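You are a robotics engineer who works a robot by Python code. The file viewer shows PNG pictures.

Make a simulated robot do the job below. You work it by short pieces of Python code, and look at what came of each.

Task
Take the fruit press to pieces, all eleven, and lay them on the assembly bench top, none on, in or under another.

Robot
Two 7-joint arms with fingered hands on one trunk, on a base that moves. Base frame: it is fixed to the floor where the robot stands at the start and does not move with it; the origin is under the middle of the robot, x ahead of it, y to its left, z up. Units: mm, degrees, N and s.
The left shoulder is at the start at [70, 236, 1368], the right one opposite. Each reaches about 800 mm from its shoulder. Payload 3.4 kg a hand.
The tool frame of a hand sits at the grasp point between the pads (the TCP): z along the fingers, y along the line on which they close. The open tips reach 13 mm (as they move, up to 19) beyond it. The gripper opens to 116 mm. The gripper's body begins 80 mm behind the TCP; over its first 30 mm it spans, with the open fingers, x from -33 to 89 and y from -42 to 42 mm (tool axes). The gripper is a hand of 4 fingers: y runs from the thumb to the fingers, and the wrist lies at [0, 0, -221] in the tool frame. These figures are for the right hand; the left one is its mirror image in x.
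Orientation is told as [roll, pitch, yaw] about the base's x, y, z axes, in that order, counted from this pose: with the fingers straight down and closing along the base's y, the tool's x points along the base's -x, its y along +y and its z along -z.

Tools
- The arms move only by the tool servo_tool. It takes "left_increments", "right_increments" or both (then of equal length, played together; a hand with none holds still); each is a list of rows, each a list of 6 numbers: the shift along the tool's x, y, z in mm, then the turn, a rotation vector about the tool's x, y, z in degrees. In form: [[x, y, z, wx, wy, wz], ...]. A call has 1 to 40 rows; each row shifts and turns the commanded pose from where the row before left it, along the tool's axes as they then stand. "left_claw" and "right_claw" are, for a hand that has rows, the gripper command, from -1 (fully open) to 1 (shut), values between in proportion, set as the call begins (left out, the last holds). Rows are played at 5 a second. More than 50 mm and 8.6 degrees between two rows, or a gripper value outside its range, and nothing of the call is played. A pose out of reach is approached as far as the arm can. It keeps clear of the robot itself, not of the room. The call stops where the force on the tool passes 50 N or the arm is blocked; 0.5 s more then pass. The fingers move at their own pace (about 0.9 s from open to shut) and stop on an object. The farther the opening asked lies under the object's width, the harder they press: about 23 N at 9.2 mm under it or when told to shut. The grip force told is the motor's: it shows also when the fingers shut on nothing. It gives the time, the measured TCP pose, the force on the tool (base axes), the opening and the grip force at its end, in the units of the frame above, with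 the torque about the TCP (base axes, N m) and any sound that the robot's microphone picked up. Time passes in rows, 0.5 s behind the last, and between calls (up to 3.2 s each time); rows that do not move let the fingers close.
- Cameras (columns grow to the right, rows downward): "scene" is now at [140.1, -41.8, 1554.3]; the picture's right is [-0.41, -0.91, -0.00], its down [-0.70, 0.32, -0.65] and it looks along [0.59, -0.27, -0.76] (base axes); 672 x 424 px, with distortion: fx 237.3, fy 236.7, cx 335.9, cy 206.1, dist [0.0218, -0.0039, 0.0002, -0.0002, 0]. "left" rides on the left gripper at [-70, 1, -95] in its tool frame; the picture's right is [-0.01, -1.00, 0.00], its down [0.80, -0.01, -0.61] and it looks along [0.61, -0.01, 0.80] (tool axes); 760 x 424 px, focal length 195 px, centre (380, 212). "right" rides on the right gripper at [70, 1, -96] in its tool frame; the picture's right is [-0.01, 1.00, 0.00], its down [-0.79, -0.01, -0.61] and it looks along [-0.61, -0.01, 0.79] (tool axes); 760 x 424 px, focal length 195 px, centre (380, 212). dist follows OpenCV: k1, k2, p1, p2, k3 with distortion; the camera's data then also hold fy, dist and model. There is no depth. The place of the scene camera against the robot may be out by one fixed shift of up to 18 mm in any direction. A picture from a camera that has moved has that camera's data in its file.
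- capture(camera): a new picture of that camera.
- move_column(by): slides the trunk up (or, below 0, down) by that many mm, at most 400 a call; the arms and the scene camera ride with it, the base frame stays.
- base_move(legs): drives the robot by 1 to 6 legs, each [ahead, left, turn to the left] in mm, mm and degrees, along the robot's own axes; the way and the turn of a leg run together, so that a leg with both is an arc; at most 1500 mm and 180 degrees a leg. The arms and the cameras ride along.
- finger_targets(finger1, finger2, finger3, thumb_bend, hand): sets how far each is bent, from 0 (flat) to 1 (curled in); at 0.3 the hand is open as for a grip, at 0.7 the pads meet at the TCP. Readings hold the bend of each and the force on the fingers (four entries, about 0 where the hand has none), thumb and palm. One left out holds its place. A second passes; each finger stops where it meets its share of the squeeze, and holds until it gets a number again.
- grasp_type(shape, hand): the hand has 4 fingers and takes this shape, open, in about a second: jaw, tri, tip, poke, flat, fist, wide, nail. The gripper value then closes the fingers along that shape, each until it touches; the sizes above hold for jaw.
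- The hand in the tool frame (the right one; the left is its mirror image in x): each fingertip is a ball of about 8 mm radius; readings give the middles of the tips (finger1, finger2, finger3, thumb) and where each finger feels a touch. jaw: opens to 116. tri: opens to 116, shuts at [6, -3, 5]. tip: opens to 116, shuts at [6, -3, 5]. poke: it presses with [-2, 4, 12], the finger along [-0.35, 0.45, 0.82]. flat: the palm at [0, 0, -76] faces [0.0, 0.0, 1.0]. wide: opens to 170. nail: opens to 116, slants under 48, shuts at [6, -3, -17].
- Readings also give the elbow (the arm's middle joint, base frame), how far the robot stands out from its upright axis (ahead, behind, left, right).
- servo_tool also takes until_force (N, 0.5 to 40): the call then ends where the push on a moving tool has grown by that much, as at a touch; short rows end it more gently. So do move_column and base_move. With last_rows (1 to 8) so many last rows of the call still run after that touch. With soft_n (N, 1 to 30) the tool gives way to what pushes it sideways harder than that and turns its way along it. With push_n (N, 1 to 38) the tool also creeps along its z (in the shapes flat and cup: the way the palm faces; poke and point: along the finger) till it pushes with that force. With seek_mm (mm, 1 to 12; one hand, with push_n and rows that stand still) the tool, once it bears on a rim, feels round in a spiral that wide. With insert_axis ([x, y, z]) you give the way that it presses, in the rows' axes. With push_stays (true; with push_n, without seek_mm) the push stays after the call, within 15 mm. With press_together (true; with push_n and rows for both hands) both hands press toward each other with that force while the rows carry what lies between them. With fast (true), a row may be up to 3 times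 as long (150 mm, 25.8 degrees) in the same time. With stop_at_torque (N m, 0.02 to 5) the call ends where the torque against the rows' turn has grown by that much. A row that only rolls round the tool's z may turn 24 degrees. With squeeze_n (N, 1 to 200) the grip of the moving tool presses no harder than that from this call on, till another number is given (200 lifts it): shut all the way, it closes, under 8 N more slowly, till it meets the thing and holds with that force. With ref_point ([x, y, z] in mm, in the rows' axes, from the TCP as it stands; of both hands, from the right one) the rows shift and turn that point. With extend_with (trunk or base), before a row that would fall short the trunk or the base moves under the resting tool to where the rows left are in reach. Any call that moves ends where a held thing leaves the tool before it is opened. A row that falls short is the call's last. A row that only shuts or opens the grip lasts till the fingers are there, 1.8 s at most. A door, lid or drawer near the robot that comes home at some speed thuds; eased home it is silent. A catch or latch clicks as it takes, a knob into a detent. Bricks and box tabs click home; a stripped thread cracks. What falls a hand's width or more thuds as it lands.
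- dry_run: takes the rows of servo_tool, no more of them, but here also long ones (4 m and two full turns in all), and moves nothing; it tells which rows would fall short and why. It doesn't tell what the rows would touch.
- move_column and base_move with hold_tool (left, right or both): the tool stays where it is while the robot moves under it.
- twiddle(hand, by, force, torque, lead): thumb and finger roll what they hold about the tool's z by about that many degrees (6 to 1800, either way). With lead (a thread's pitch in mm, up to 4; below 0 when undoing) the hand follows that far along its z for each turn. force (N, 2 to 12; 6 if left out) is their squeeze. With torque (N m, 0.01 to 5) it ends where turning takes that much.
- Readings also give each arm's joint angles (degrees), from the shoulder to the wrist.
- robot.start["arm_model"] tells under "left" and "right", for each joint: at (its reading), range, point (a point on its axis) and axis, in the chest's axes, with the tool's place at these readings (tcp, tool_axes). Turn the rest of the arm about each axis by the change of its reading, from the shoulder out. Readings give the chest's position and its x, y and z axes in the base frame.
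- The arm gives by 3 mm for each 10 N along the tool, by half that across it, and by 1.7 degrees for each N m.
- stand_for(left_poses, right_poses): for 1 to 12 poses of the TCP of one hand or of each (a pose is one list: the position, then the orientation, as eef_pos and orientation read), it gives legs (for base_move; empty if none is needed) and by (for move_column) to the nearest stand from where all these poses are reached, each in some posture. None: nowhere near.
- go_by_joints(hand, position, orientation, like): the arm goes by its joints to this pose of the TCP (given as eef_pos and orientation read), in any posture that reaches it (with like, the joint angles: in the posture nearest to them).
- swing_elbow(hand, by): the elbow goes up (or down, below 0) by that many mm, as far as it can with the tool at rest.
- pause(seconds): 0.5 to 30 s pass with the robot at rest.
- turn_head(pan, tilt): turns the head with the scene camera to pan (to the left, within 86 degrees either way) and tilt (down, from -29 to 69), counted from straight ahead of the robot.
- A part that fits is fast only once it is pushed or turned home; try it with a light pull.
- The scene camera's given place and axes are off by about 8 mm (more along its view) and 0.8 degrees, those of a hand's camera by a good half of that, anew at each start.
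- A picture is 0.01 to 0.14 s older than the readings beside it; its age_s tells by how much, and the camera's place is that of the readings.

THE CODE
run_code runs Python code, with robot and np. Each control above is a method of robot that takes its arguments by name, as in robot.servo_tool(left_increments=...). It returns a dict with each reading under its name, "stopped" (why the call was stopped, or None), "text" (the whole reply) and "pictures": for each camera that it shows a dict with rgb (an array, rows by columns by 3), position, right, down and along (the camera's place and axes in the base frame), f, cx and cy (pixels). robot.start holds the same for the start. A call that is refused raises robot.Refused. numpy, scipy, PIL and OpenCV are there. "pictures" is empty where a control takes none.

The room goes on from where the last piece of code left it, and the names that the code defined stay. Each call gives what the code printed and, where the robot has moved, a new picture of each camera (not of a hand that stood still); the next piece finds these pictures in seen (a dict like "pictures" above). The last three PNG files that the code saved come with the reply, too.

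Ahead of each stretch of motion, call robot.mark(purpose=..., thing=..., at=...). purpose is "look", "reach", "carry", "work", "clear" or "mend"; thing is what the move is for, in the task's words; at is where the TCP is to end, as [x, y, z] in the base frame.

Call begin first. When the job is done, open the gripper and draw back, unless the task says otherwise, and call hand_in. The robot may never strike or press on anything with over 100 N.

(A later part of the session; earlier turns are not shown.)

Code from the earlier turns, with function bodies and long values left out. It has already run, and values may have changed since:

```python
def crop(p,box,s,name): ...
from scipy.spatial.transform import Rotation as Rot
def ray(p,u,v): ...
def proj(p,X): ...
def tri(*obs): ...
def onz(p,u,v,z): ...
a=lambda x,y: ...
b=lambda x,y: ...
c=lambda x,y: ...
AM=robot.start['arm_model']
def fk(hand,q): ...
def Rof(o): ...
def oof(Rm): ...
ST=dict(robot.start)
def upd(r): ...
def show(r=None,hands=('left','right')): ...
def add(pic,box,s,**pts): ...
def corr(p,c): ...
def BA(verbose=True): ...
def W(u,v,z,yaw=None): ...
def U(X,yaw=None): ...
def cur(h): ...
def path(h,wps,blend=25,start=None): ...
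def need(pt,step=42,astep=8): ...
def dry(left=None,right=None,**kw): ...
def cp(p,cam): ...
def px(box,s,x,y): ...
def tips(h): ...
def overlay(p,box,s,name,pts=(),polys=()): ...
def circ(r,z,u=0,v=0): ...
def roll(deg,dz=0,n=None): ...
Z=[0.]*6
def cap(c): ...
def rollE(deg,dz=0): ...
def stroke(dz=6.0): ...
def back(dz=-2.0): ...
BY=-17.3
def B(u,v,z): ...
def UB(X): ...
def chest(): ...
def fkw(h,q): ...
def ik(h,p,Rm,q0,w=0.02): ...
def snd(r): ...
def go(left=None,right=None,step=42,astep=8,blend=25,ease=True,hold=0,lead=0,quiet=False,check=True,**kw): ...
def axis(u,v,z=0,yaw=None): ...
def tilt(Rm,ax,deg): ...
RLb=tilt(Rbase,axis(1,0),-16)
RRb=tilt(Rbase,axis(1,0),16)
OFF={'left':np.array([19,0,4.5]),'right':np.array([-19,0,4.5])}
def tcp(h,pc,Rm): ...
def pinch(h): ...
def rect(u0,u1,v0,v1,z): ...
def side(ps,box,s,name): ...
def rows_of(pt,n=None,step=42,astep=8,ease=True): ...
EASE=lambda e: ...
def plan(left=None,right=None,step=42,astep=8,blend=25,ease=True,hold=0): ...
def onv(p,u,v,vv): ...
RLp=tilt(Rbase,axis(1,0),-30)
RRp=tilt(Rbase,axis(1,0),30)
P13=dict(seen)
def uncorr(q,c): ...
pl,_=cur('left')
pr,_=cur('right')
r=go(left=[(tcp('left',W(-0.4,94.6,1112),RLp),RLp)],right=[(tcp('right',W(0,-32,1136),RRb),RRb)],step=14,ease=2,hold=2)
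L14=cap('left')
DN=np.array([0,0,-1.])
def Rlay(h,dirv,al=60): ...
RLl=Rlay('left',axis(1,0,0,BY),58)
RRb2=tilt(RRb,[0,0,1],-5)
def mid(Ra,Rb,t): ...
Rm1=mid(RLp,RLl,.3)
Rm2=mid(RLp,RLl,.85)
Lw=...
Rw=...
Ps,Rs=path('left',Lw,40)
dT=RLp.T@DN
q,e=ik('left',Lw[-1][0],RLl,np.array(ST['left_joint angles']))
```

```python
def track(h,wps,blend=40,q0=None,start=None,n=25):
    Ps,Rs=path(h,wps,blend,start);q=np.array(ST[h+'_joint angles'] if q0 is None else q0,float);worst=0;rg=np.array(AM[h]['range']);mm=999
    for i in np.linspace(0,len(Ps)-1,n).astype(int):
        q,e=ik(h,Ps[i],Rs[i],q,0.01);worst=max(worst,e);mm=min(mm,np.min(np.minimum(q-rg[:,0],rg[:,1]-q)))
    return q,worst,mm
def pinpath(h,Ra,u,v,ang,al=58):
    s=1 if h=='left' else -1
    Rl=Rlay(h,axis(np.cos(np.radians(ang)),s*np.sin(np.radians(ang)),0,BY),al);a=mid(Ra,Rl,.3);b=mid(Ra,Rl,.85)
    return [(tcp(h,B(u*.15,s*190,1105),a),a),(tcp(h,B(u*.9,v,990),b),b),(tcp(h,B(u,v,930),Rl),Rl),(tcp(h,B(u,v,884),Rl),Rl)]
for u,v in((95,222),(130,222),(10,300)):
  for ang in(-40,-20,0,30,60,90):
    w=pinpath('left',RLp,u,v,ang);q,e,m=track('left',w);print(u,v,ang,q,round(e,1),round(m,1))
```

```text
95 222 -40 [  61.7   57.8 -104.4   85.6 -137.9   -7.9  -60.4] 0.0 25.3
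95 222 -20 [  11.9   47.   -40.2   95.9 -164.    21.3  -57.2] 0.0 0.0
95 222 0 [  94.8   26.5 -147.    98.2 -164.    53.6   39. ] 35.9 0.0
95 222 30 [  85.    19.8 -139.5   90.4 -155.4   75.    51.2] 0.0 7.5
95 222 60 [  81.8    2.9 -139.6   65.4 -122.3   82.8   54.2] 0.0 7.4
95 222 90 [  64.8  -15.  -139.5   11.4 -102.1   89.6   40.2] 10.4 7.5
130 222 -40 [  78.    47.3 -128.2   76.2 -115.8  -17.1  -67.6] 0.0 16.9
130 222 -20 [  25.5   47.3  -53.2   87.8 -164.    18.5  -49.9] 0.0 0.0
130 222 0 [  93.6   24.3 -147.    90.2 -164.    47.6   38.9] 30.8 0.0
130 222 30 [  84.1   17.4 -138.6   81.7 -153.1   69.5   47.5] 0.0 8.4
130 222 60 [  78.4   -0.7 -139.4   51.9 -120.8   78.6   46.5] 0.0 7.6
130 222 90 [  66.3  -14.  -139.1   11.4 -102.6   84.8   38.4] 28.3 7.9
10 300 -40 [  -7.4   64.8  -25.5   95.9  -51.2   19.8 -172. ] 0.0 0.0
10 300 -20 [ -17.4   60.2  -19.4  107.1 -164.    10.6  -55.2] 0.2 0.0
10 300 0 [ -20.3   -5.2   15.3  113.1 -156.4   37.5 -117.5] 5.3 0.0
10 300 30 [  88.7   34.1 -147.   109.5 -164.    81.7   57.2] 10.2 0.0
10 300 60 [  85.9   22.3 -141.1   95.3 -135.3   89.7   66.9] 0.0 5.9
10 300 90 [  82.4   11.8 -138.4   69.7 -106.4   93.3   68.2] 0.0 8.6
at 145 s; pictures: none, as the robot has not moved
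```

```python
for u,v,ang,al in((95,255,30,58),(110,245,30,56),(110,245,25,54),(120,235,25,52)):
    w=pinpath('left',RLp,u,v,ang,al);q,e,m=track('left',w);p,Rm=w[-1]
    print(u,v,ang,al,q,round(e,1),round(m,1),'wrist',UB(p-221*Rm[:,2]),robot.dry_run(**plan(left=w,step=24,astep=6,ease=4,blend=40))['text'][:110].split('\n')[0])
st=(tcp('right',W(0,-93,1112),RRp),RRp);qr,e=ik('right',*st,np.array(ST['right_joint angles']));print(qr)
for u,v,ang,al in((-110,-300,30,56),(-90,-300,35,56),(-90,-290,45,56),(-20,-270,45,56),(-10,-270,70,56),(-120,-270,60,56),(-10,-280,90,56)):
    w=pinpath('right',RRp,u,-abs(v),ang,al);q,e,m=track('right',w,q0=qr,start=st);p,Rm=w[-1]
    print(u,v,ang,al,q,round(e,1),round(m,1),'wrist',UB(p-221*Rm[:,2]))
```

```text
95 255 30 58 [  84.8   26.1 -139.1   92.3 -160.    73.3   49.9] 0.0 4.0 wrist [ -61.9  164.4 1019.6] every row is in reach
110 245 30 56 [  85.1   24.2 -137.8   88.6 -156.2   69.8   47. ] 0.0 7.8 wrist [ -42.7  156.8 1025.8] every row is in reach
110 245 25 54 [  85.1   28.7 -136.    91.1 -160.4   65.7   42.8] 0.0 3.6 wrist [ -45.2  172.6 1031.9] every row is in reach
120 235 25 52 [  85.4   26.8 -135.    88.2 -156.4   63.1   40.1] 0.0 7.6 wrist [ -30.4  164.8 1037.8] every row is in reach
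[  97.6   50.5 -100.3  100.4  -62.6   64.7   37.7]
-110 -300 30 56 [  81.5   35.3 -147.   125.2 -164.   100.6   64.6] 25.2 0.0 wrist [-262.7 -211.8 1025.8]
-90 -300 35 56 [  82.7   35.7 -147.   122.9 -164.    98.1   66.1] 11.2 0.0 wrist [-234.4 -198.9 1025.8]
-90 -290 45 56 [  78.5   35.1 -140.7  120.3 -159.6  102.2   68.6] 0.0 4.4 wrist [-214.7 -165.3 1025.8]
-20 -270 45 56 [  82.5   28.3 -138.1  108.6 -151.6   93.8   63.5] 0.0 8.9 wrist [-144.7 -145.3 1025.8]
-10 -270 70 56 [  83.5   16.9 -135.8   90.8 -123.7   94.7   70.9] 0.0 11.2 wrist [ -70.3 -104.3 1025.8]
-120 -270 60 56 [  79.4   23.2 -139.3  116.  -136.8  106.    84.3] 0.0 6.0 wrist [-208.2 -117.3 1025.8]
-10 -280 90 56 [  81.8   12.9 -134.2   75.3 -107.4   96.2   72.5] 0.0 12.8 wrist [ -10.  -103.7 1025.8]
at 145 s; pictures: scene
```

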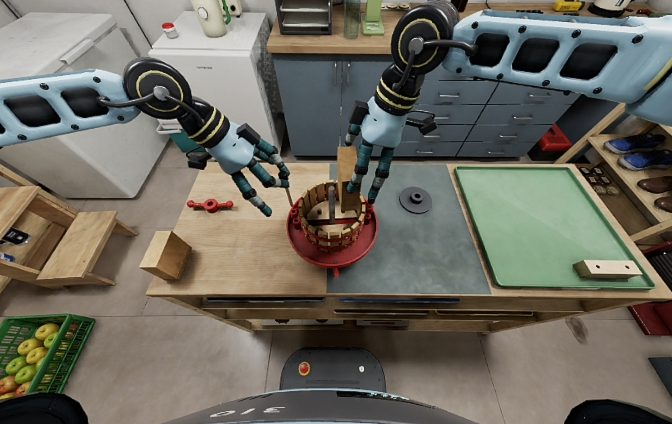

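```python
Lw=pinpath('left',RLp,110,255,30,57)
Rw=[(tcp('right',B(30,-190,1136),RRb),RRb),(tcp('right',B(85,-362,1030),RRb2),RRb2),(tcp('right',B(85,-362,964),RRb2),RRb2)]
robot.mark(purpose='carry',thing='left basket pin and right wooden block',at=Lw[-1][0].tolist())
r=go(left=Lw,right=Rw,step=24,astep=6,ease=4,blend=40,hold=1);print(UB(pinch('left')),UB(pinch('right')))
```

```text
t 151.4 stopped None base [176.0, -247.8, -17.1] chest [181.7, -245.3, 1303.1]
  left pos [813.1, -163.0, 903.0] ori [0.1, -57.2, 12.8] F [1.0, -0.2, 0.0] T [0.01, 0.02, -0.02] open 116.6 grip 6.6
     q [83.2, 27.9, -135.1, 89.7, -160.4, 71.2, 45.7] ff [0.0, 6.5, 6.5, 0.1, 0.0, 0.1] elbow [582.3, -6.9, 1253.1]
  right pos [593.1, -767.0, 962.6] ori [0.2, -15.8, 73.4] F [0.5, -0.1, -2.1] T [-0.05, 0.01, -0.03] open 116.5 grip 7.4
     q [85.0, 51.5, -107.9, 57.4, -63.7, 69.5, -1.7] ff [0.1, 7.2, 7.1, 0.0, 0.1, 0.0] elbow [298.9, -733.9, 1272.6]
EXTRA {'left_touch': [None, [18.0, 9.4, 6.7], [17.3, -7.4, 7.3], None], 'right_touch': [None, [-19.9, 45.7, 0.1], [-17.4, -45.0, 1.2], None], "left joints allow a turn about the tool's z of": [220.0, -130.0], "right joints allow a turn about the tool's z of": [180.0, -170.0]}
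[111.5 256.4 884.6] [  86.4 -362.9  963.4]
at 151 s; pictures: scene, right, left
```

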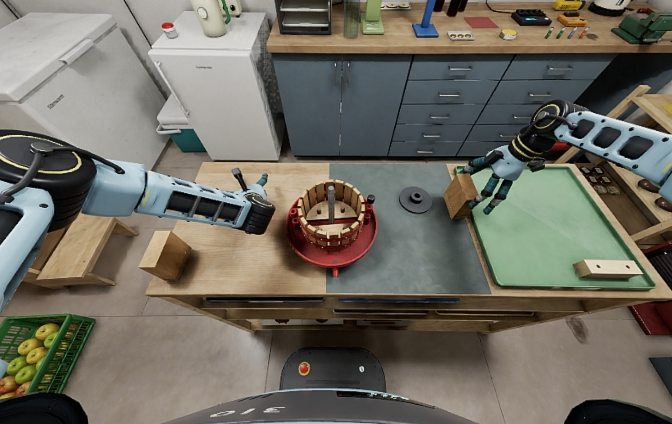

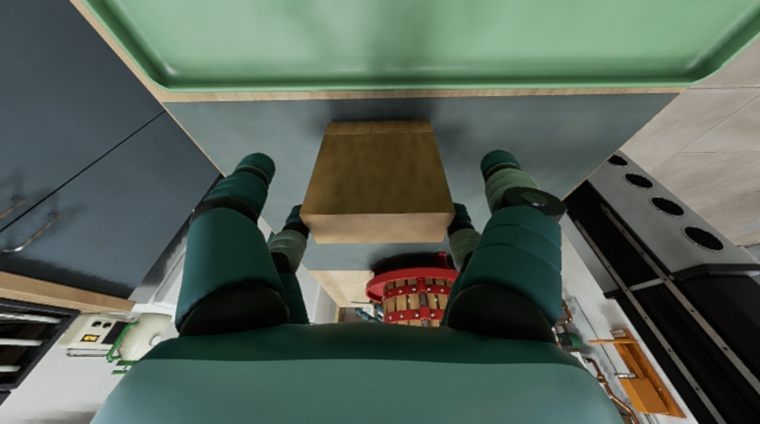

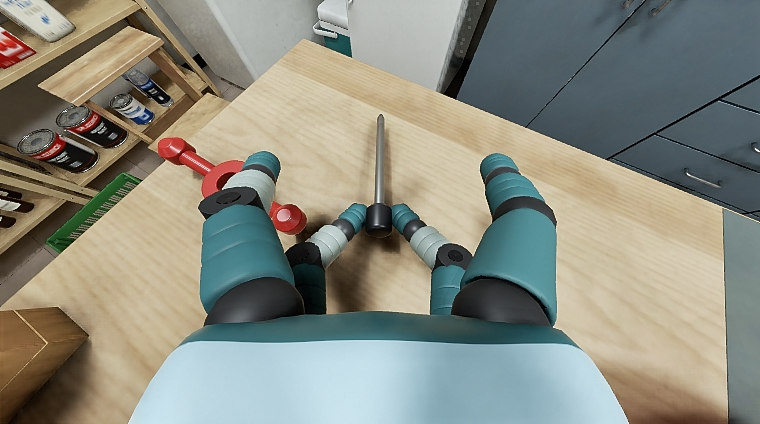

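```python
l15=cp(seen['left'],'left');print('nut ball',UB(onz(l15,289,219,883)),'other',UB(onz(l15,172,150,883)))
p,_=cur('right')
r=go(right=[(p-[0,0,22],None)],step=2.5,ease=False,until_force=2.5,check=False,quiet=True);print(UB(pinch('right')))
if r['stopped'] and abs(pinch('right')[2]-951)<5:
    r=upd(robot.finger_targets(finger2=0.3,finger3=0.3,hand='right'));snd(r)
p,Rm=cur('left');dv=axis(np.cos(np.radians(30)),np.sin(np.radians(30)),0,BY)
r=go(left=[(p-20*dv-[0,0,7],None),(p-20*dv-[0,0,25],None)],step=3,blend=3,ease=False,until_force=2.2,check=False);print(UB(pinch('left')))
```

```text
nut ball [ 78.  310.2 883. ] other [ 75.6 425.3 883. ]
t 153.4 stopped stopped in row 8 (right hand): the force on the tool changed by as much as was asked; the commanded pose now lies on the row's line, as far along as the tool got base [176.0, -247.8, -17.1] chest [181.8, -245.4, 1303.1]
  right pos [595.0, -768.0, 950.4] ori [0.2, -15.9, 73.4] F [0.9, -1.4, -1.4] T [-0.05, 0.01, 0.03] open 116.5 grip 7.5
     q [83.2, 50.3, -107.5, 55.2, -63.2, 68.7, -3.0] ff [0.0, 6.9, 7.5, 0.0, 0.1, 0.0] elbow [300.5, -731.3, 1271.5]
EXTRA {'left_touch': [None, [17.5, 8.8, 6.9], [18.6, -7.8, 6.8], None], 'right_touch': [None, [-19.0, 45.0, -0.2], [-18.2, -44.4, 1.3], None], "right joints allow a turn about the tool's z of": [180.0, -170.0], 'stopped in row 8 (right hand)': "the force on the tool changed by as much as was asked; the commanded pose now lies on the row's line, as far along as the tool got"}
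[  88.5 -363.3  951.3]
EXTRA {'left_touch': [None, [18.1, 9.4, 6.6], [18.1, -7.8, 7.3], None]}
t 157.8 stopped stopped in row 12 (left hand): the force on the tool changed by as much as was asked; the commanded pose now lies on the row's line, as far along as the tool got base [176.0, -247.8, -17.1] chest [181.5, -245.1, 1303.0]
  left pos [794.3, -166.2, 888.2] ori [0.1, -57.2, 12.8] F [-1.4, 0.3, 1.2] T [0.01, -0.05, -0.01] open 116.6 grip 7.2
     q [80.7, 26.9, -135.1, 90.5, -161.9, 73.7, 47.8] ff [0.1, 7.0, 7.2, 0.0, 0.0, 0.1] elbow [584.0, -11.0, 1241.5]
EXTRA {'left_touch': [None, [17.4, 9.4, 6.4], [18.2, -8.7, 8.3], None], "left joints allow a turn about the tool's z of": [220.0, -120.0], 'stopped in row 12 (left hand)': "the force on the tool changed by as much as was asked; the commanded pose now lies on the row's line, as far along as the tool got"}
[ 94.5 247.8 869.8]
at 158 s; pictures: scene, right, left
```

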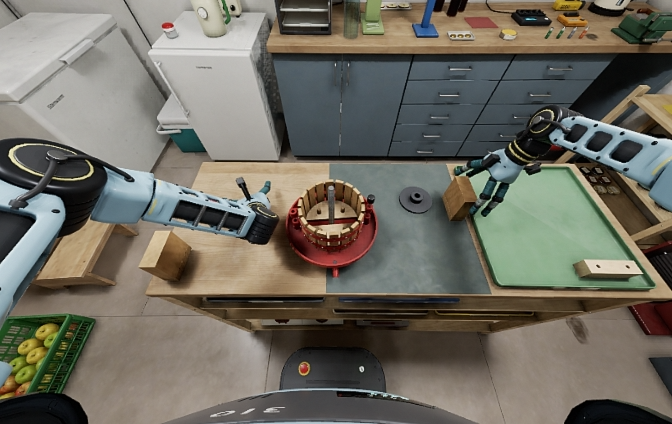

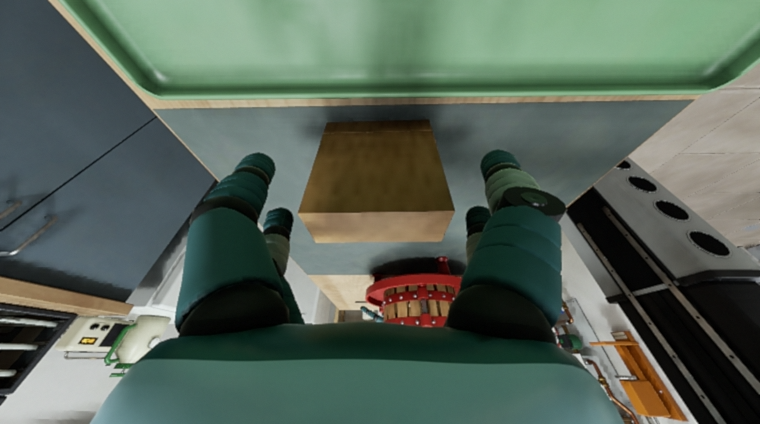

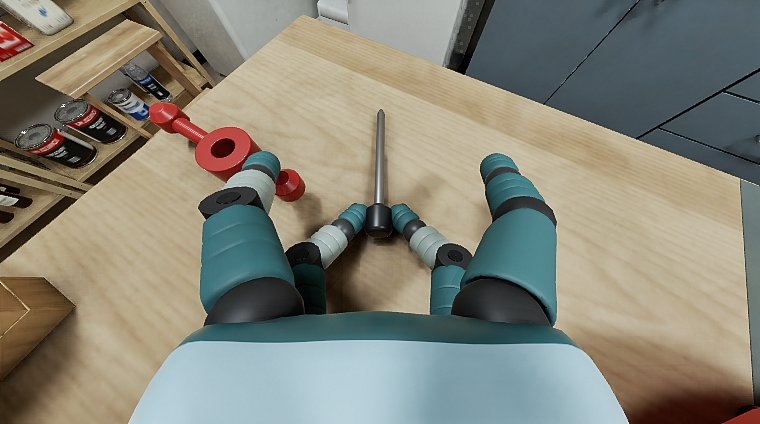

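```python
robot.mark(purpose='clear',thing='left basket pin',at=(cur('left')[0]+[0,0,100]).tolist())
r=upd(robot.finger_targets(finger2=0.55,finger3=0.55,hand='left'));snd(r);print(r['left_fingertips'],r['left_wrist_force'])
L16=cap('left');crop(L16,(250,80,510,280),3,'a.png')
p,Rl=cur('left');a=mid(Rl,RLb,.1);b=mid(Rl,RLb,.7)
Lw=[(p+[0,0,70],a),(B(-20,190,1060),b),(W(-75,60,1075),RLb),(W(-75,10,1055),RLb)]
pr,Rr=cur('right')
Rw=[(pr+[0,0,70]+axis(0,-8,0,BY),None),(tcp('right',W(10,-170,1075),RRp),RRp),(tcp('right',W(0,-113,1045),RRp),RRp)]
Ps,Rs=path('left',Lw,35)
for i in range(0,len(Ps),len(Ps)//10): print('tcp',U(Ps[i]),'wrist',U(Ps[i]-221*Rs[i][:,2]))
robot.mark(purpose='reach',thing='right basket pin and front basket half',at=Rw[-1][0].tolist())
r=go(left=Lw,right=Rw,step=36,ease=3,blend=35,hold=1);print(U(cur('left')[0]),U(pinch('right')))
```

```text
[[-19.6, 66.1, 5.5], [18.6, 29.1, 4.3], [18.6, -29.5, 5.2], [-18.7, -65.8, 5.1]] [-0.1, -0.5, -0.2]
tcp [123.2 240.7 888.4] wrist [ -45.7  163.  1007.8]
tcp [121.9 240.2 941.5] wrist [ -33.8  161.4 1077.1]
tcp [105.7 233.7 972.7] wrist [ -30.8  157.3 1128.8]
tcp [ 81.5 224.1 992.3] wrist [ -32.8  155.4 1168.4]
tcp [  57.3  214.6 1011.9] wrist [ -34.4  158.4 1204.9]
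tcp [  33.1  205.  1031.5] wrist [ -36.4  165.9 1237.6]
tcp [   8.9  194.9 1050.9] wrist [ -39.7  176.7 1265.7]
tcp [ -16.6  164.7 1062.9] wrist [ -46.8  169.9 1281.8]
tcp [ -43.4  116.8 1068.5] wrist [ -58.   146.8 1287. ]
tcp [ -67.9   68.4 1071.8] wrist [ -69.9  124.5 1285.6]
tcp [ -75.    17.5 1058. ] wrist [ -75.    78.5 1270.5]
t 163.5 stopped None base [176.0, -247.8, -17.1] chest [181.4, -245.5, 1302.6]
  left pos [552.6, -353.2, 1055.0] ori [0.1, 16.0, 78.2] F [0.8, -0.3, 0.5] T [0.02, -0.01, 0.0] open 116.7 grip 0.1
     q [92.8, 33.2, -99.0, 116.1, -90.7, 66.4, 87.8] ff [0.1, 0.0, 0.0, 0.0, 0.1, 0.1] elbow [584.4, 7.4, 1309.1]
  right pos [597.7, -504.7, 1037.8] ori [-0.2, -29.8, 78.3] F [-0.1, -0.1, -0.3] T [-0.02, 0.02, 0.02] open 116.6 grip 0.1
     q [91.8, 51.6, -104.5, 98.7, -65.3, 58.4, 31.8] ff [0.1, 0.0, 0.0, 0.0, 0.0, 0.0] elbow [302.2, -733.4, 1302.6]
EXTRA {"left joints allow a turn about the tool's z of": [260.0, -80.0], "right joints allow a turn about the tool's z of": [160.0, -200.0]}
[ -74.7    7.7 1055. ] [   0.7 -112.5 1043.3]
at 164 s; pictures: scene, right, left, a.png
```

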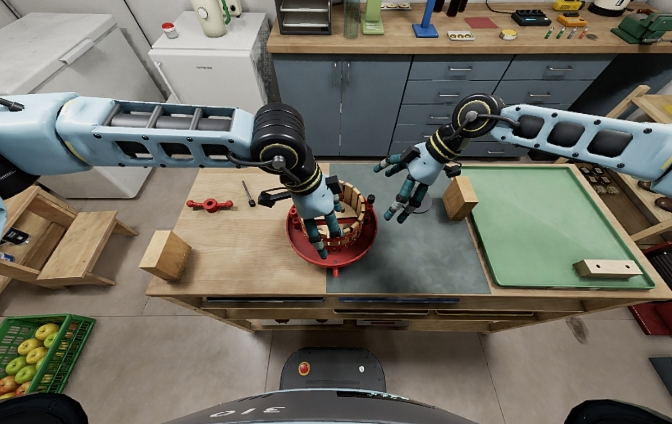

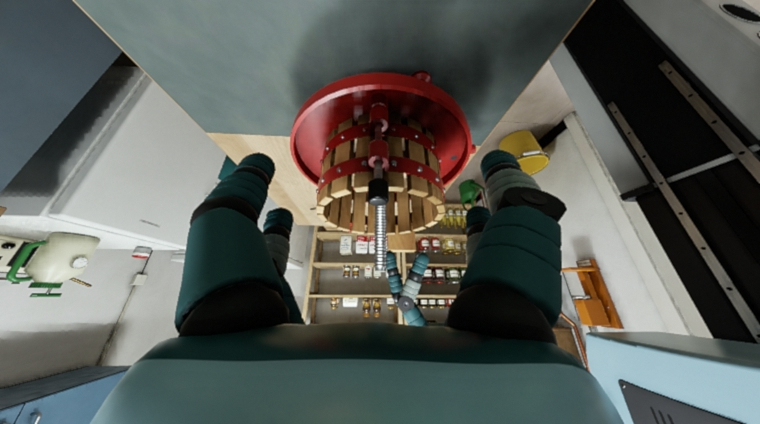

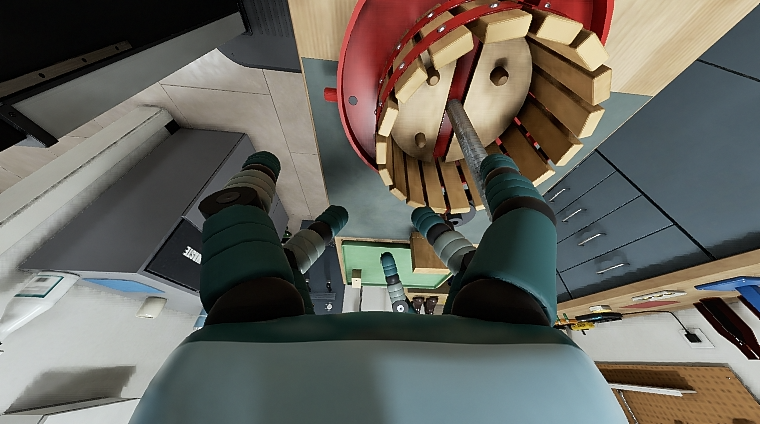

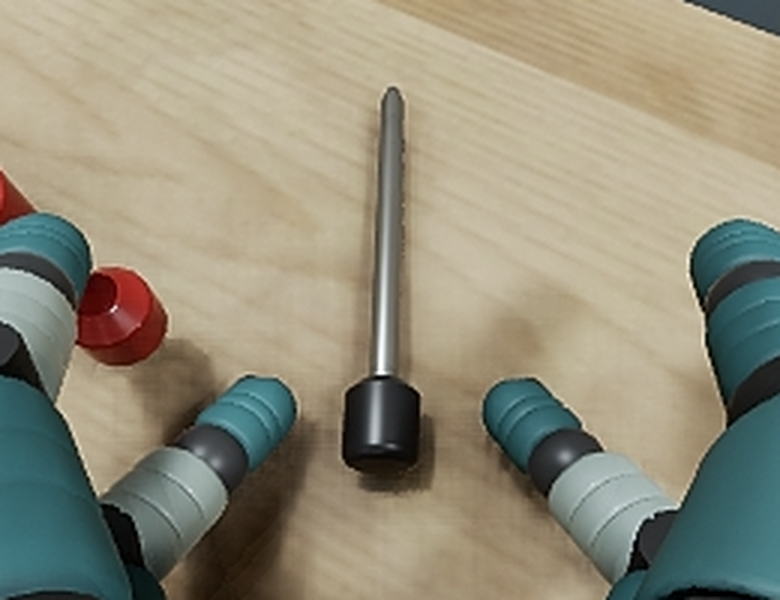

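```python
P17=dict(seen);l17=cp(P17['left'],'left');r17=cp(P17['right'],'right')
overlay(r17,(290,65,475,280),5,'a.png',[[W(0,-93.2,1020),W(0,0.7,1065.5)]],[circ(8.6,1018,0,-93.2),circ(8.6,1001,0,-93.2),circ(79,998),circ(122,921)])
crop(P17['left'],(330,0,620,220),4,'b.png')
for y in (130,140,150,158,163,170,176): print(y,U(onv(r17,385,y,-81)),U(onv(r17,378,y,-102)))
```

```text
130 [ -6.7 -81.  933.5] [  -0.2 -102.   954.8]
140 [ -6.7 -81.  946.8] [  -0.3 -102.   966.3]
150 [ -6.6 -81.  959.5] [  -0.4 -102.   977.2]
158 [ -6.5 -81.  969.2] [  -0.5 -102.   985.6]
163 [ -6.5 -81.  975. ] [  -0.5 -102.   990.7]
170 [ -6.5 -81.  983. ] [  -0.6 -102.   997.6]
176 [ -6.4 -81.  989.6] [  -0.6 -102.  1003.3]
at 164 s; pictures: a.png, b.png
```

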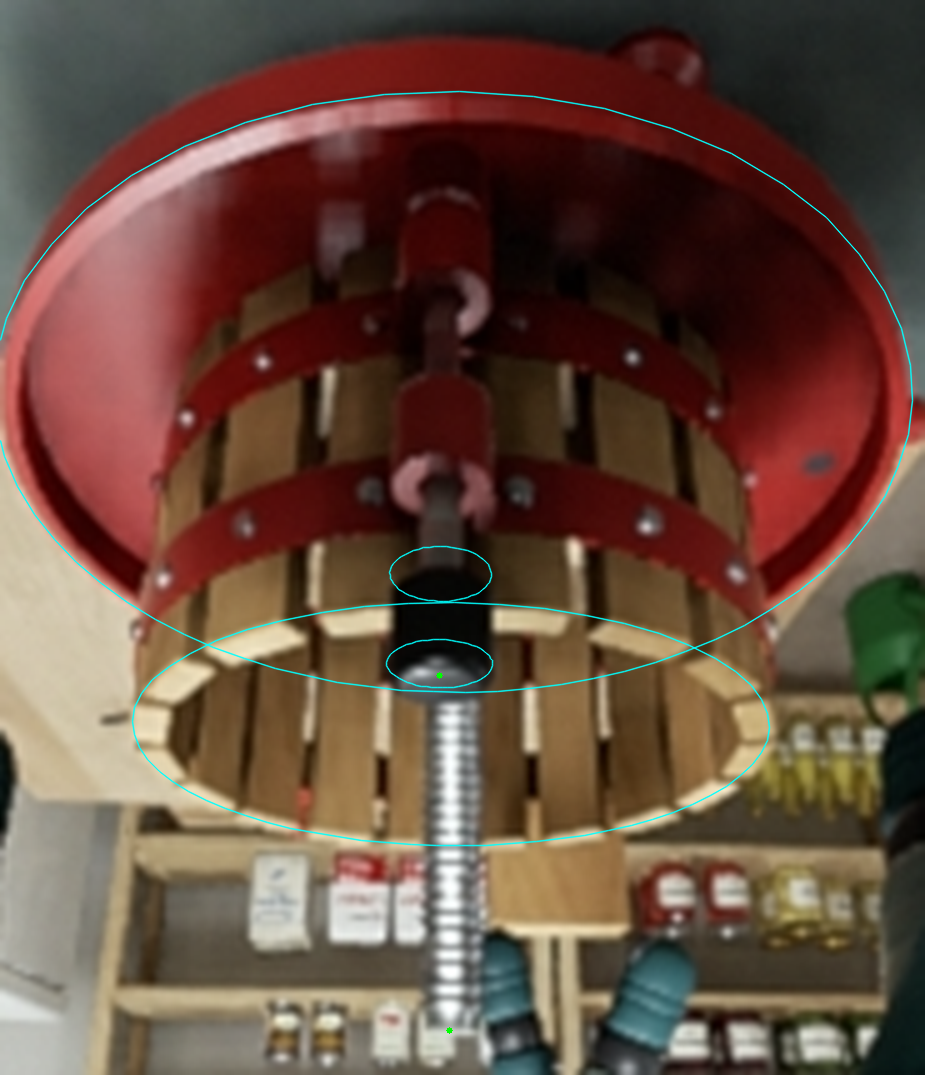

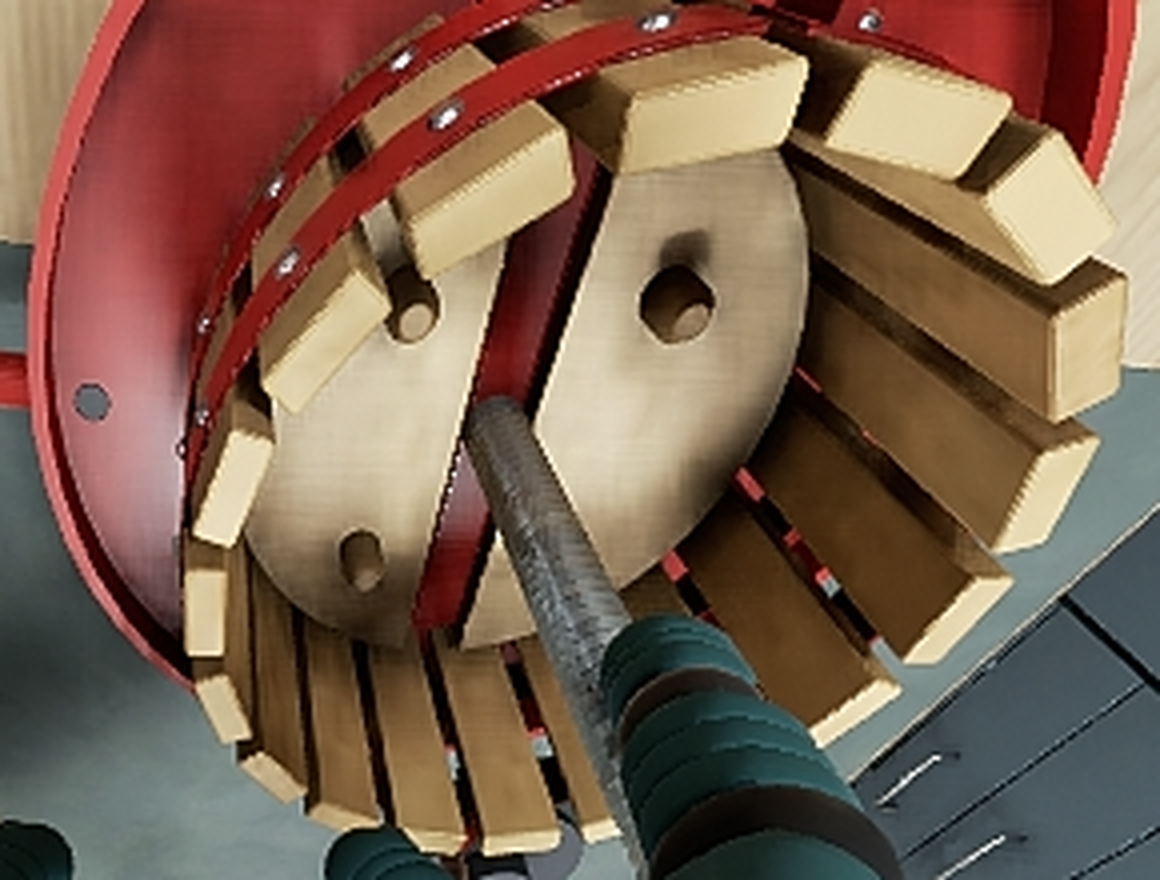

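```python
tg=W(0,-93,1011)
robot.mark(purpose='reach',thing='right basket pin',at=tcp('right',tg,RRp).tolist())
r=go(left=[(W(-96,8,1045),RLb)],right=[(tcp('right',tg,RRp),RRp)],step=14,hold=2);print(U(pinch('right')))
r=upd(robot.grasp_type(shape='jaw',hand='left'));print(U(pinch('right')),r['left_wrist_force'])
e=tg-pinch('right');print(e)
if np.linalg.norm(e)<2.5:
    r=upd(robot.finger_targets(finger2=0.75,finger3=0.75,hand='right'));show(r,['right']);snd(r);print(r['right_fingertips'],U(pinch('right')))
```

```text
t 165.0 stopped None base [176.0, -247.8, -17.1] chest [181.4, -245.5, 1302.6]
  left pos [531.0, -347.4, 1044.3] ori [0.0, 16.0, 78.2] F [-0.5, 0.2, -0.6] T [-0.02, 0.03, 0.01] open 116.7 grip 0.2
     q [92.0, 33.5, -100.2, 120.3, -93.9, 65.4, 92.2] ff [0.1, 0.0, 0.1, 0.0, 0.0, 0.0] elbow [584.1, 9.7, 1307.7]
  right pos [600.3, -487.2, 1006.2] ori [0.0, -30.4, 78.2] F [0.0, 0.5, 0.6] T [0.0, 0.02, -0.01] open 116.6 grip 0.0
     q [88.0, 48.3, -105.4, 97.0, -67.0, 54.2, 32.0] ff [0.0, 0.0, 0.0, 0.0, 0.0, 0.0] elbow [313.9, -727.8, 1284.9]
EXTRA {"left joints allow a turn about the tool's z of": [260.0, -80.0], "right joints allow a turn about the tool's z of": [160.0, -200.0]}
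[  -0.4  -94.9 1011.9]
[  -0.4  -94.8 1011.8] [-0.5, -0.3, -0.1]
[ 0.8  1.7 -0.8]
t 167.3 stopped None base [176.0, -247.8, -17.1] chest [181.4, -245.5, 1302.6]
  right pos [600.3, -487.1, 1006.1] ori [0.0, -30.4, 78.2] F [-0.4, -1.2, 0.5] T [0.03, 0.01, -0.02] open 116.6 grip 0.1
     q [87.9, 48.3, -105.4, 97.0, -67.0, 54.1, 32.0] ff [0.0, 0.0, 0.0, 0.0, 0.0, 0.1] elbow [313.5, -729.8, 1285.0]
[[19.2, 65.8, 4.6], [-18.8, 21.2, 10.1], [-18.8, -18.2, 8.9], [18.3, -66.1, 4.6]] [  -0.4  -94.8 1011.8]
at 167 s; pictures: scene, right, left
```

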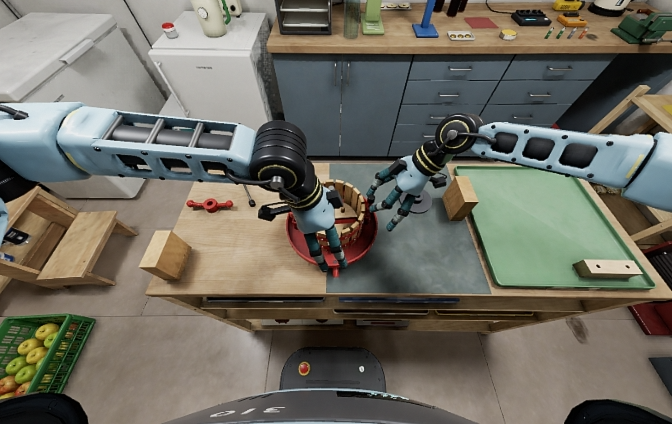

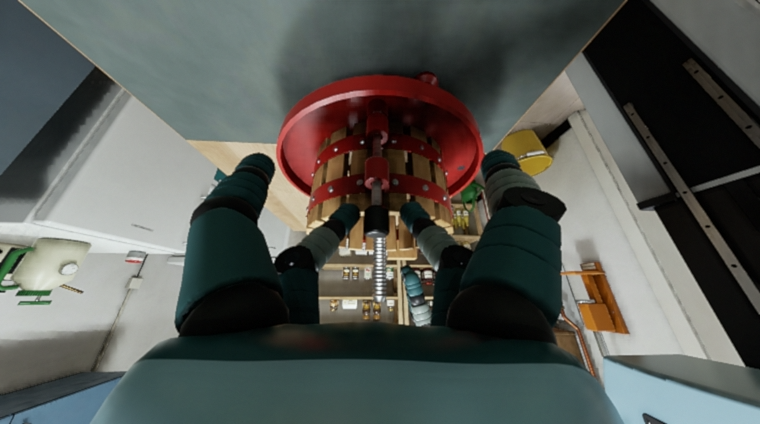

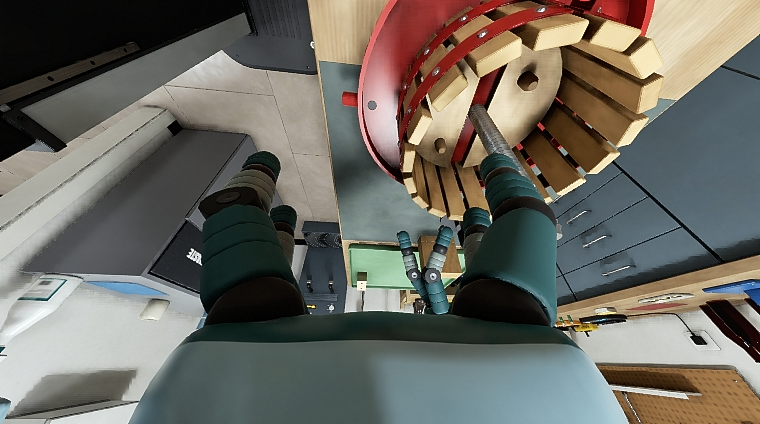

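```python
r=upd(robot.pause(seconds=0.7));show(r,['right']);snd(r);print(r['right_fingertips'],r['right_bend'],U(pinch('right')))
crop(cap('right'),(310,150,450,280),6,'a.png')
```

```text
t 168.0 stopped None base [176.0, -247.8, -17.1] chest [181.4, -245.5, 1302.6]
  right pos [600.2, -487.1, 1006.0] ori [0.0, -30.4, 78.2] F [0.0, -0.8, -0.2] T [-0.01, 0.03, -0.01] open 116.6 grip 6.9
     q [87.9, 48.3, -105.4, 97.0, -67.0, 54.1, 32.0] ff [0.0, 6.5, 6.4, 0.0, 0.1, 0.0] elbow [315.0, -725.5, 1286.6]
EXTRA {'right_touch': [None, [-19.0, 10.5, 8.8], [-19.2, -8.3, 7.6], None]}
[[19.2, 65.8, 4.6], [-19.3, 16.1, 8.9], [-18.0, -13.4, 6.5], [18.3, -66.1, 4.6]] [0.3, 0.63, 0.65, 0.3] [  -0.5  -94.9 1011.7]
at 168 s; pictures: scene, a.png
```

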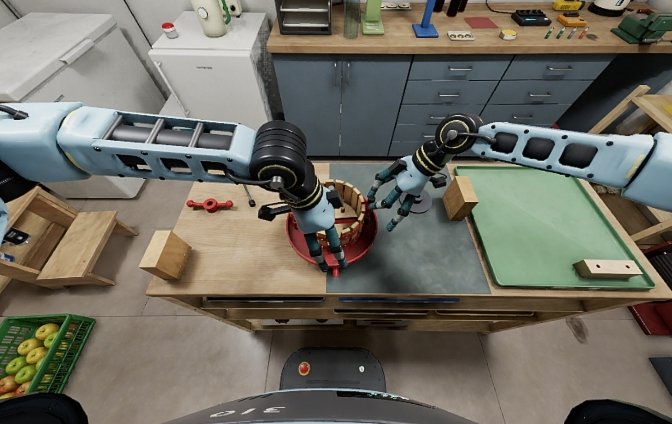

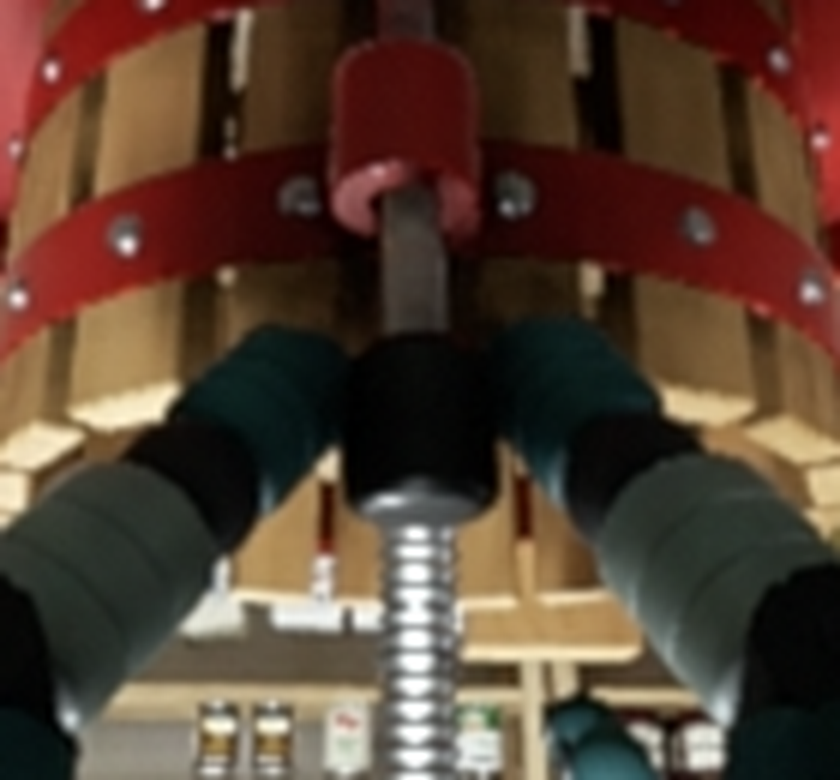

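```python
gL=W(-73,0.7,961)-RLb@[0,0,5]
robot.mark(purpose='work',thing='right basket pin',at=tcp('right',W(-0.5,-94.5,1112),RRp).tolist())
r=go(left=[(gL+[0,0,68]+axis(-3,3),RLb),(gL,RLb)],right=[(tcp('right',W(-0.5,-94.5,1112),RRp),RRp)],step=10,ease=2,hold=2,left_claw=0.38,blend=10);print(U(cur('left')[0]),U(gL),U(pinch('right')),r['right_mean force'],r['left_mean force'])
```

```text
t 171.2 stopped None base [176.0, -247.8, -17.1] chest [180.6, -245.2, 1301.6]
  left pos [552.5, -358.0, 968.0] ori [0.1, 16.0, 78.2] F [-0.8, 0.1, 0.0] T [0.0, 0.02, -0.01] open 37.5 grip 0.1
     q [84.6, 29.3, -106.1, 110.0, -100.7, 58.2, 87.9] ff [0.0, 0.0, 0.0, 0.0, 0.1, 0.1] elbow [584.3, -7.5, 1273.1]
  right pos [602.8, -485.6, 1107.6] ori [0.0, -30.0, 78.1] F [0.3, -0.2, 0.1] T [-0.03, 0.0, 0.04] open 116.6 grip 6.2
     q [99.5, 50.2, -101.9, 100.4, -61.6, 64.4, 37.7] ff [0.1, 6.7, 6.6, 0.1, 0.1, 0.1] elbow [305.2, -730.5, 1326.4]
EXTRA {'right_touch': [None, [-19.4, 9.9, 8.3], [-19.8, -6.5, 7.8], None], "left joints allow a turn about the tool's z of": [260.0, -90.0], "right joints allow a turn about the tool's z of": [160.0, -210.0]}
[-73.8   3.  968. ] [-73.    2.1 965.8] [   1.8  -92.8 1113.2] [0.22, -0.08, -0.42] [0.09, -0.09, 0.27]
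at 171 s; pictures: scene, right, left
```

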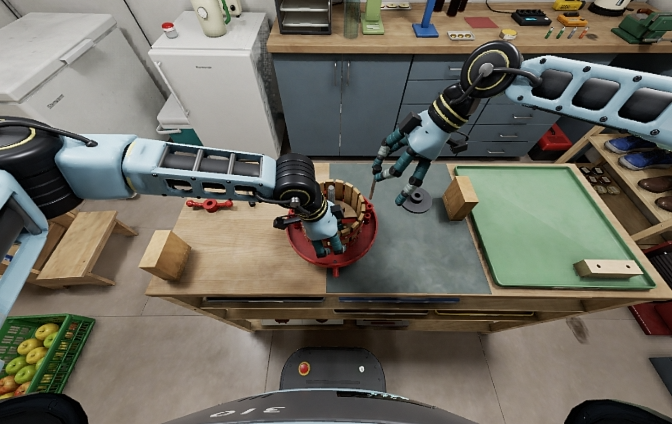

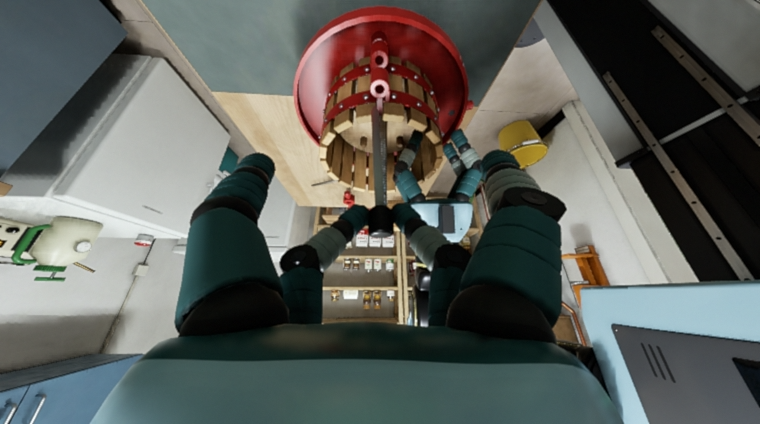

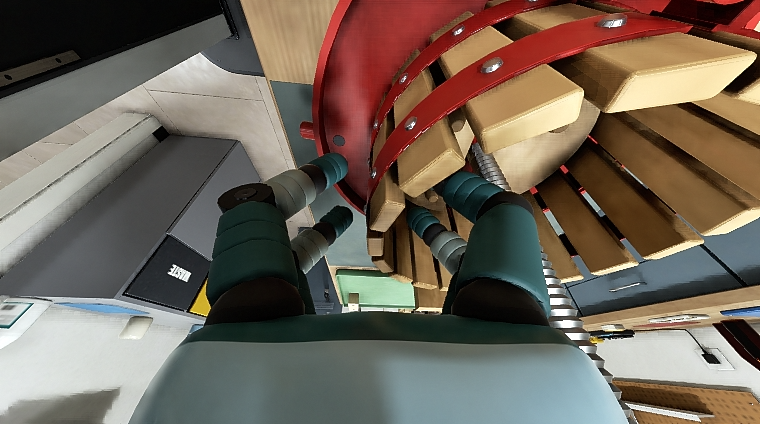

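```python
Rw=pinpath('right',RRp,-110,-285,55,57)
Ps,Rs=path('right',Rw,40);dT=RRp.T@DN
for i in range(0,len(Ps),len(Ps)//8):
    pc=Ps[i]+Rs[i]@OFF['right'];print('pinch',UB(pc),'tip',UB(pc+105*Rs[i]@dT),'wrist',UB(Ps[i]-221*Rs[i][:,2]))
a=plan(right=Rw,step=26,astep=6.5,ease=4,blend=40,hold=1);t=robot.dry_run(**a)['text'];print(t[:300])
```

```text
pinch [  10.5  -92.2 1113.2] tip [  10.5  -92.2 1008.2] wrist [  22.7 -220.9 1299. ]
pinch [  -2.  -136.3 1109.5] tip [   6.1 -156.6 1006.8] wrist [   2.  -225.6 1317.4]
pinch [ -14.9 -179.3 1103.7] tip [   2.1 -218.5 1007.8] wrist [ -22.6 -226.3 1324.9]
pinch [ -33.5 -208.1 1081.5] tip [  -7.2 -263.9  996.5] wrist [ -55.9 -212.  1306.6]
pinch [ -54.2 -231.2 1052.6] tip [ -18.8 -300.6  982.2] wrist [ -93.7 -193.1 1272.1]
pinch [ -74.6 -255.  1024.1] tip [ -30.5 -334.3  971.2] wrist [-132.7 -177.9 1228.7]
pinch [ -93.9 -277.7  994.3] tip [ -42.  -362.7  961. ] wrist [-171.3 -166.4 1175.4]
pinch [-106.4 -285.1  947.2] tip [ -48.  -371.5  934.8] wrist [-202.9 -146.  1097.3]
pinch [-110. -285.  888.] tip [ -49.9 -370.9  882.5] wrist [-212.5 -138.6 1026.8]
every row is in reach
right fingertips at the last pose, as now bent (base frame): [[375.0, -656.0, 916.0], [418.0, -625.0, 881.0], [445.0, -615.0, 882.0], [501.0, -617.0, 915.0]]
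at 171 s; pictures: scene
```

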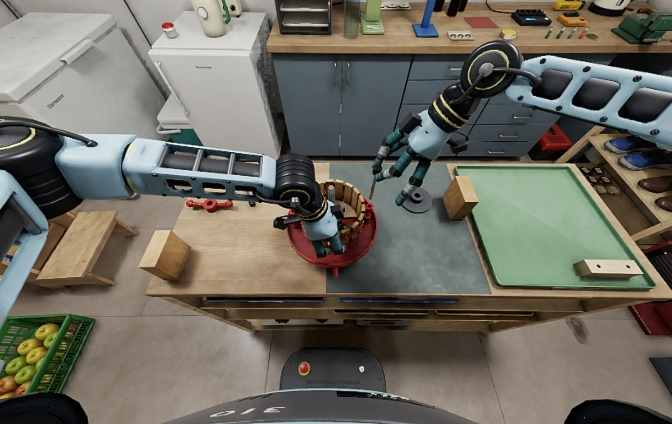

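```python
robot.mark(purpose='carry',thing='right basket pin',at=Rw[-1][0].tolist())
r=upd(robot.servo_tool(**a,left_increments=[Z]*len(a['right_increments']),left_claw=1));show(r);snd(r);print(UB(pinch('right')),r['left_fingertips'])
if not r['stopped']:
    p,_=cur('right')
    r=go(right=[(p-[0,0,22],None)],step=2.5,ease=False,until_force=2.2,check=False);print(UB(pinch('right')))
```

```text
t 175.7 stopped None base [176.0, -247.8, -17.1] chest [181.3, -244.0, 1305.7]
  left pos [552.6, -357.8, 967.6] ori [0.1, 16.0, 78.1] F [-1.0, 0.2, -0.3] T [-0.03, 0.03, 0.0] open 6.4 grip 20.8
     q [84.1, 29.1, -106.4, 109.6, -101.2, 57.8, 87.8] ff [19.5, 18.3, 18.5, 0.0, 19.4, 0.0] elbow [583.3, -8.3, 1270.0]
  right pos [433.8, -623.7, 901.3] ori [0.3, 57.2, 107.9] F [1.1, -0.4, -0.8] T [0.06, -0.03, -0.01] open 116.6 grip 6.5
     q [79.9, 25.7, -142.7, 117.5, -143.6, 105.2, 81.6] ff [0.1, 6.4, 6.5, 0.1, 0.1, 0.1] elbow [379.0, -661.3, 1240.0]
EXTRA {'left_touch': [[-18.2, 6.9, 3.4], [18.8, 6.1, 4.6], [20.3, -3.9, 4.1], [-19.3, -2.0, 3.3]], 'right_touch': [None, [-19.0, 11.1, 9.5], [-19.2, -7.4, 8.1], None], "left joints allow a turn about the tool's z of": [260.0, -90.0], "right joints allow a turn about the tool's z of": [110.0, -250.0]}
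[-111.8 -287.7  882.9] [[-18.6, 8.5, 3.0], [18.1, 10.6, 4.1], [18.9, -9.4, 3.7], [-17.4, -8.5, 3.4]]
t 177.6 stopped stopped in row 7 (right hand): the force on the tool changed by as much as was asked; the commanded pose now lies on the row's line, as far along as the tool got base [176.0, -247.8, -17.1] chest [181.2, -244.0, 1305.7]
  right pos [434.3, -622.4, 891.0] ori [0.4, 57.2, 108.0] F [-0.9, 0.4, 0.4] T [-0.02, 0.03, 0.04] open 116.6 grip 7.0
     q [78.0, 24.6, -142.5, 115.1, -143.9, 104.5, 81.8] ff [0.1, 6.6, 6.8, 0.0, 0.1, 0.1] elbow [383.1, -653.5, 1228.7]
EXTRA {'left_touch': [[-18.6, 6.3, 3.1], [19.0, 5.9, 4.2], [20.6, -3.5, 4.2], [-18.7, -3.4, 3.4]], 'right_touch': [None, [-18.8, 10.7, 10.0], [-18.8, -7.3, 8.0], None], "right joints allow a turn about the tool's z of": [100.0, -250.0], 'stopped in row 7 (right hand)': "the force on the tool changed by as much as was asked; the commanded pose now lies on the row's line, as far along as the tool got"}
[-111.7 -286.3  872.6]
at 178 s; pictures: scene, right, left
```

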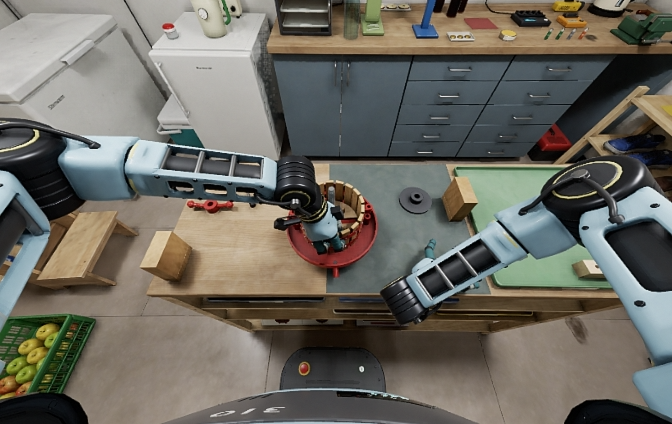

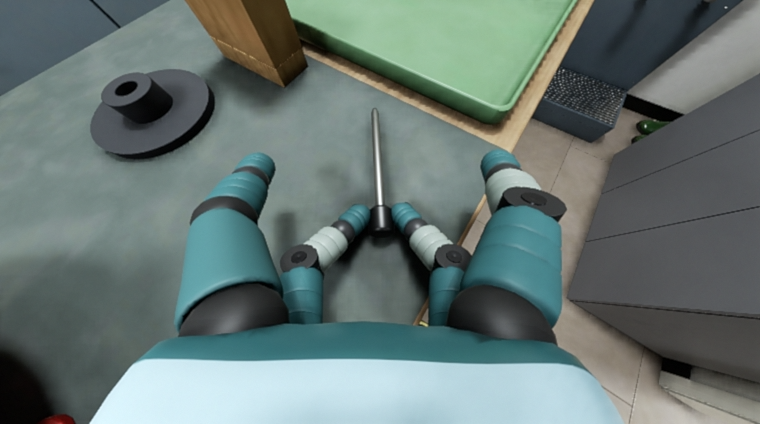

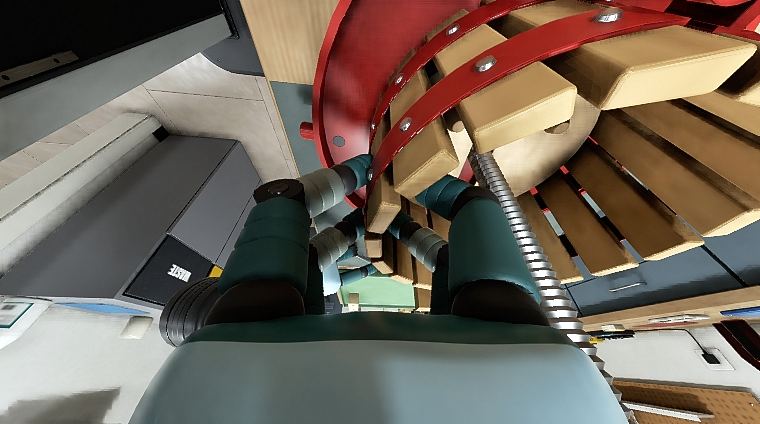

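```python
robot.mark(purpose='clear',thing='right basket pin',at=W(30,-200,1070).tolist())
r=upd(robot.finger_targets(finger2=0.55,finger3=0.55,hand='right'));print(r['right_fingertips'])
p,Rl=cur('right');a_=mid(Rl,RRb,.1);b_=mid(Rl,RRb,.7)
Rw=[(p+[0,0,70],a_),(B(-30,-240,1050),b_),(W(50,-175,1075),RRb)]
r=go(right=Rw,step=38,ease=3,blend=35,right_claw=0.38,lead=0) if False else go(right=Rw,step=38,ease=3,blend=35)
robot.mark(purpose='work',thing='front basket half',at=(cur('left')[0]+axis(-25,0,4)).tolist())
p,_=cur('left')
r=go(left=[(p+axis(-3,0,4),None),(p+axis(-25,0,5),None)],step=4,blend=2,ease=False,until_force=12,hold=2);print(r.get('left_mean force'),r['left_fingertips'],U(cur('left')[0]))
R18=cap('right');crop(R18,(300,110,480,300),5,'a.png')
```

```text
[[19.2, 65.8, 4.6], [-18.8, 29.6, 5.0], [-19.4, -28.4, 4.8], [18.3, -66.1, 4.6]]
t 182.5 stopped None base [176.0, -247.8, -17.1] chest [181.5, -246.0, 1302.3]
  right pos [638.1, -558.1, 1074.9] ori [0.2, -16.0, 77.9] F [0.2, 0.1, -0.9] T [-0.04, 0.01, -0.01] open 116.6 grip 0.0
     q [98.2, 42.8, -103.9, 84.9, -69.7, 73.2, 32.9] ff [0.1, 0.1, 0.0, 0.0, 0.0, 0.1] elbow [333.5, -712.7, 1329.6]
EXTRA {'left_touch': [[-18.9, 6.4, 4.2], [19.4, 4.9, 2.8], [20.3, -4.9, 4.0], [-20.5, -3.6, 3.6]], "right joints allow a turn about the tool's z of": [150.0, -200.0]}
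t 184.9 stopped None base [176.0, -247.8, -17.1] chest [181.5, -245.9, 1302.3]
  left pos [530.4, -354.5, 970.6] ori [0.2, 16.0, 78.2] F [-0.1, 0.1, -3.0] T [0.0, 0.06, -0.01] open 6.2 grip 23.3
     q [84.6, 29.9, -106.5, 114.9, -103.5, 58.8, 92.9] ff [19.4, 19.7, 20.9, 0.0, 20.5, 0.1] elbow [586.9, -3.0, 1272.4]
EXTRA {'left_touch': [[-18.2, 7.8, 3.2], [19.1, 4.4, 3.3], [20.0, -4.7, 4.4], [-20.8, -2.4, 2.6]], "left joints allow a turn about the tool's z of": [260.0, -80.0]}
[-0.12, 0.12, -1.83] [[-18.6, 8.5, 3.0], [20.0, 9.8, 3.4], [18.9, -9.4, 3.7], [-18.7, -7.4, 3.0]] [-96.1   1.8 970.6]
at 185 s; pictures: scene, right, left, a.png
```

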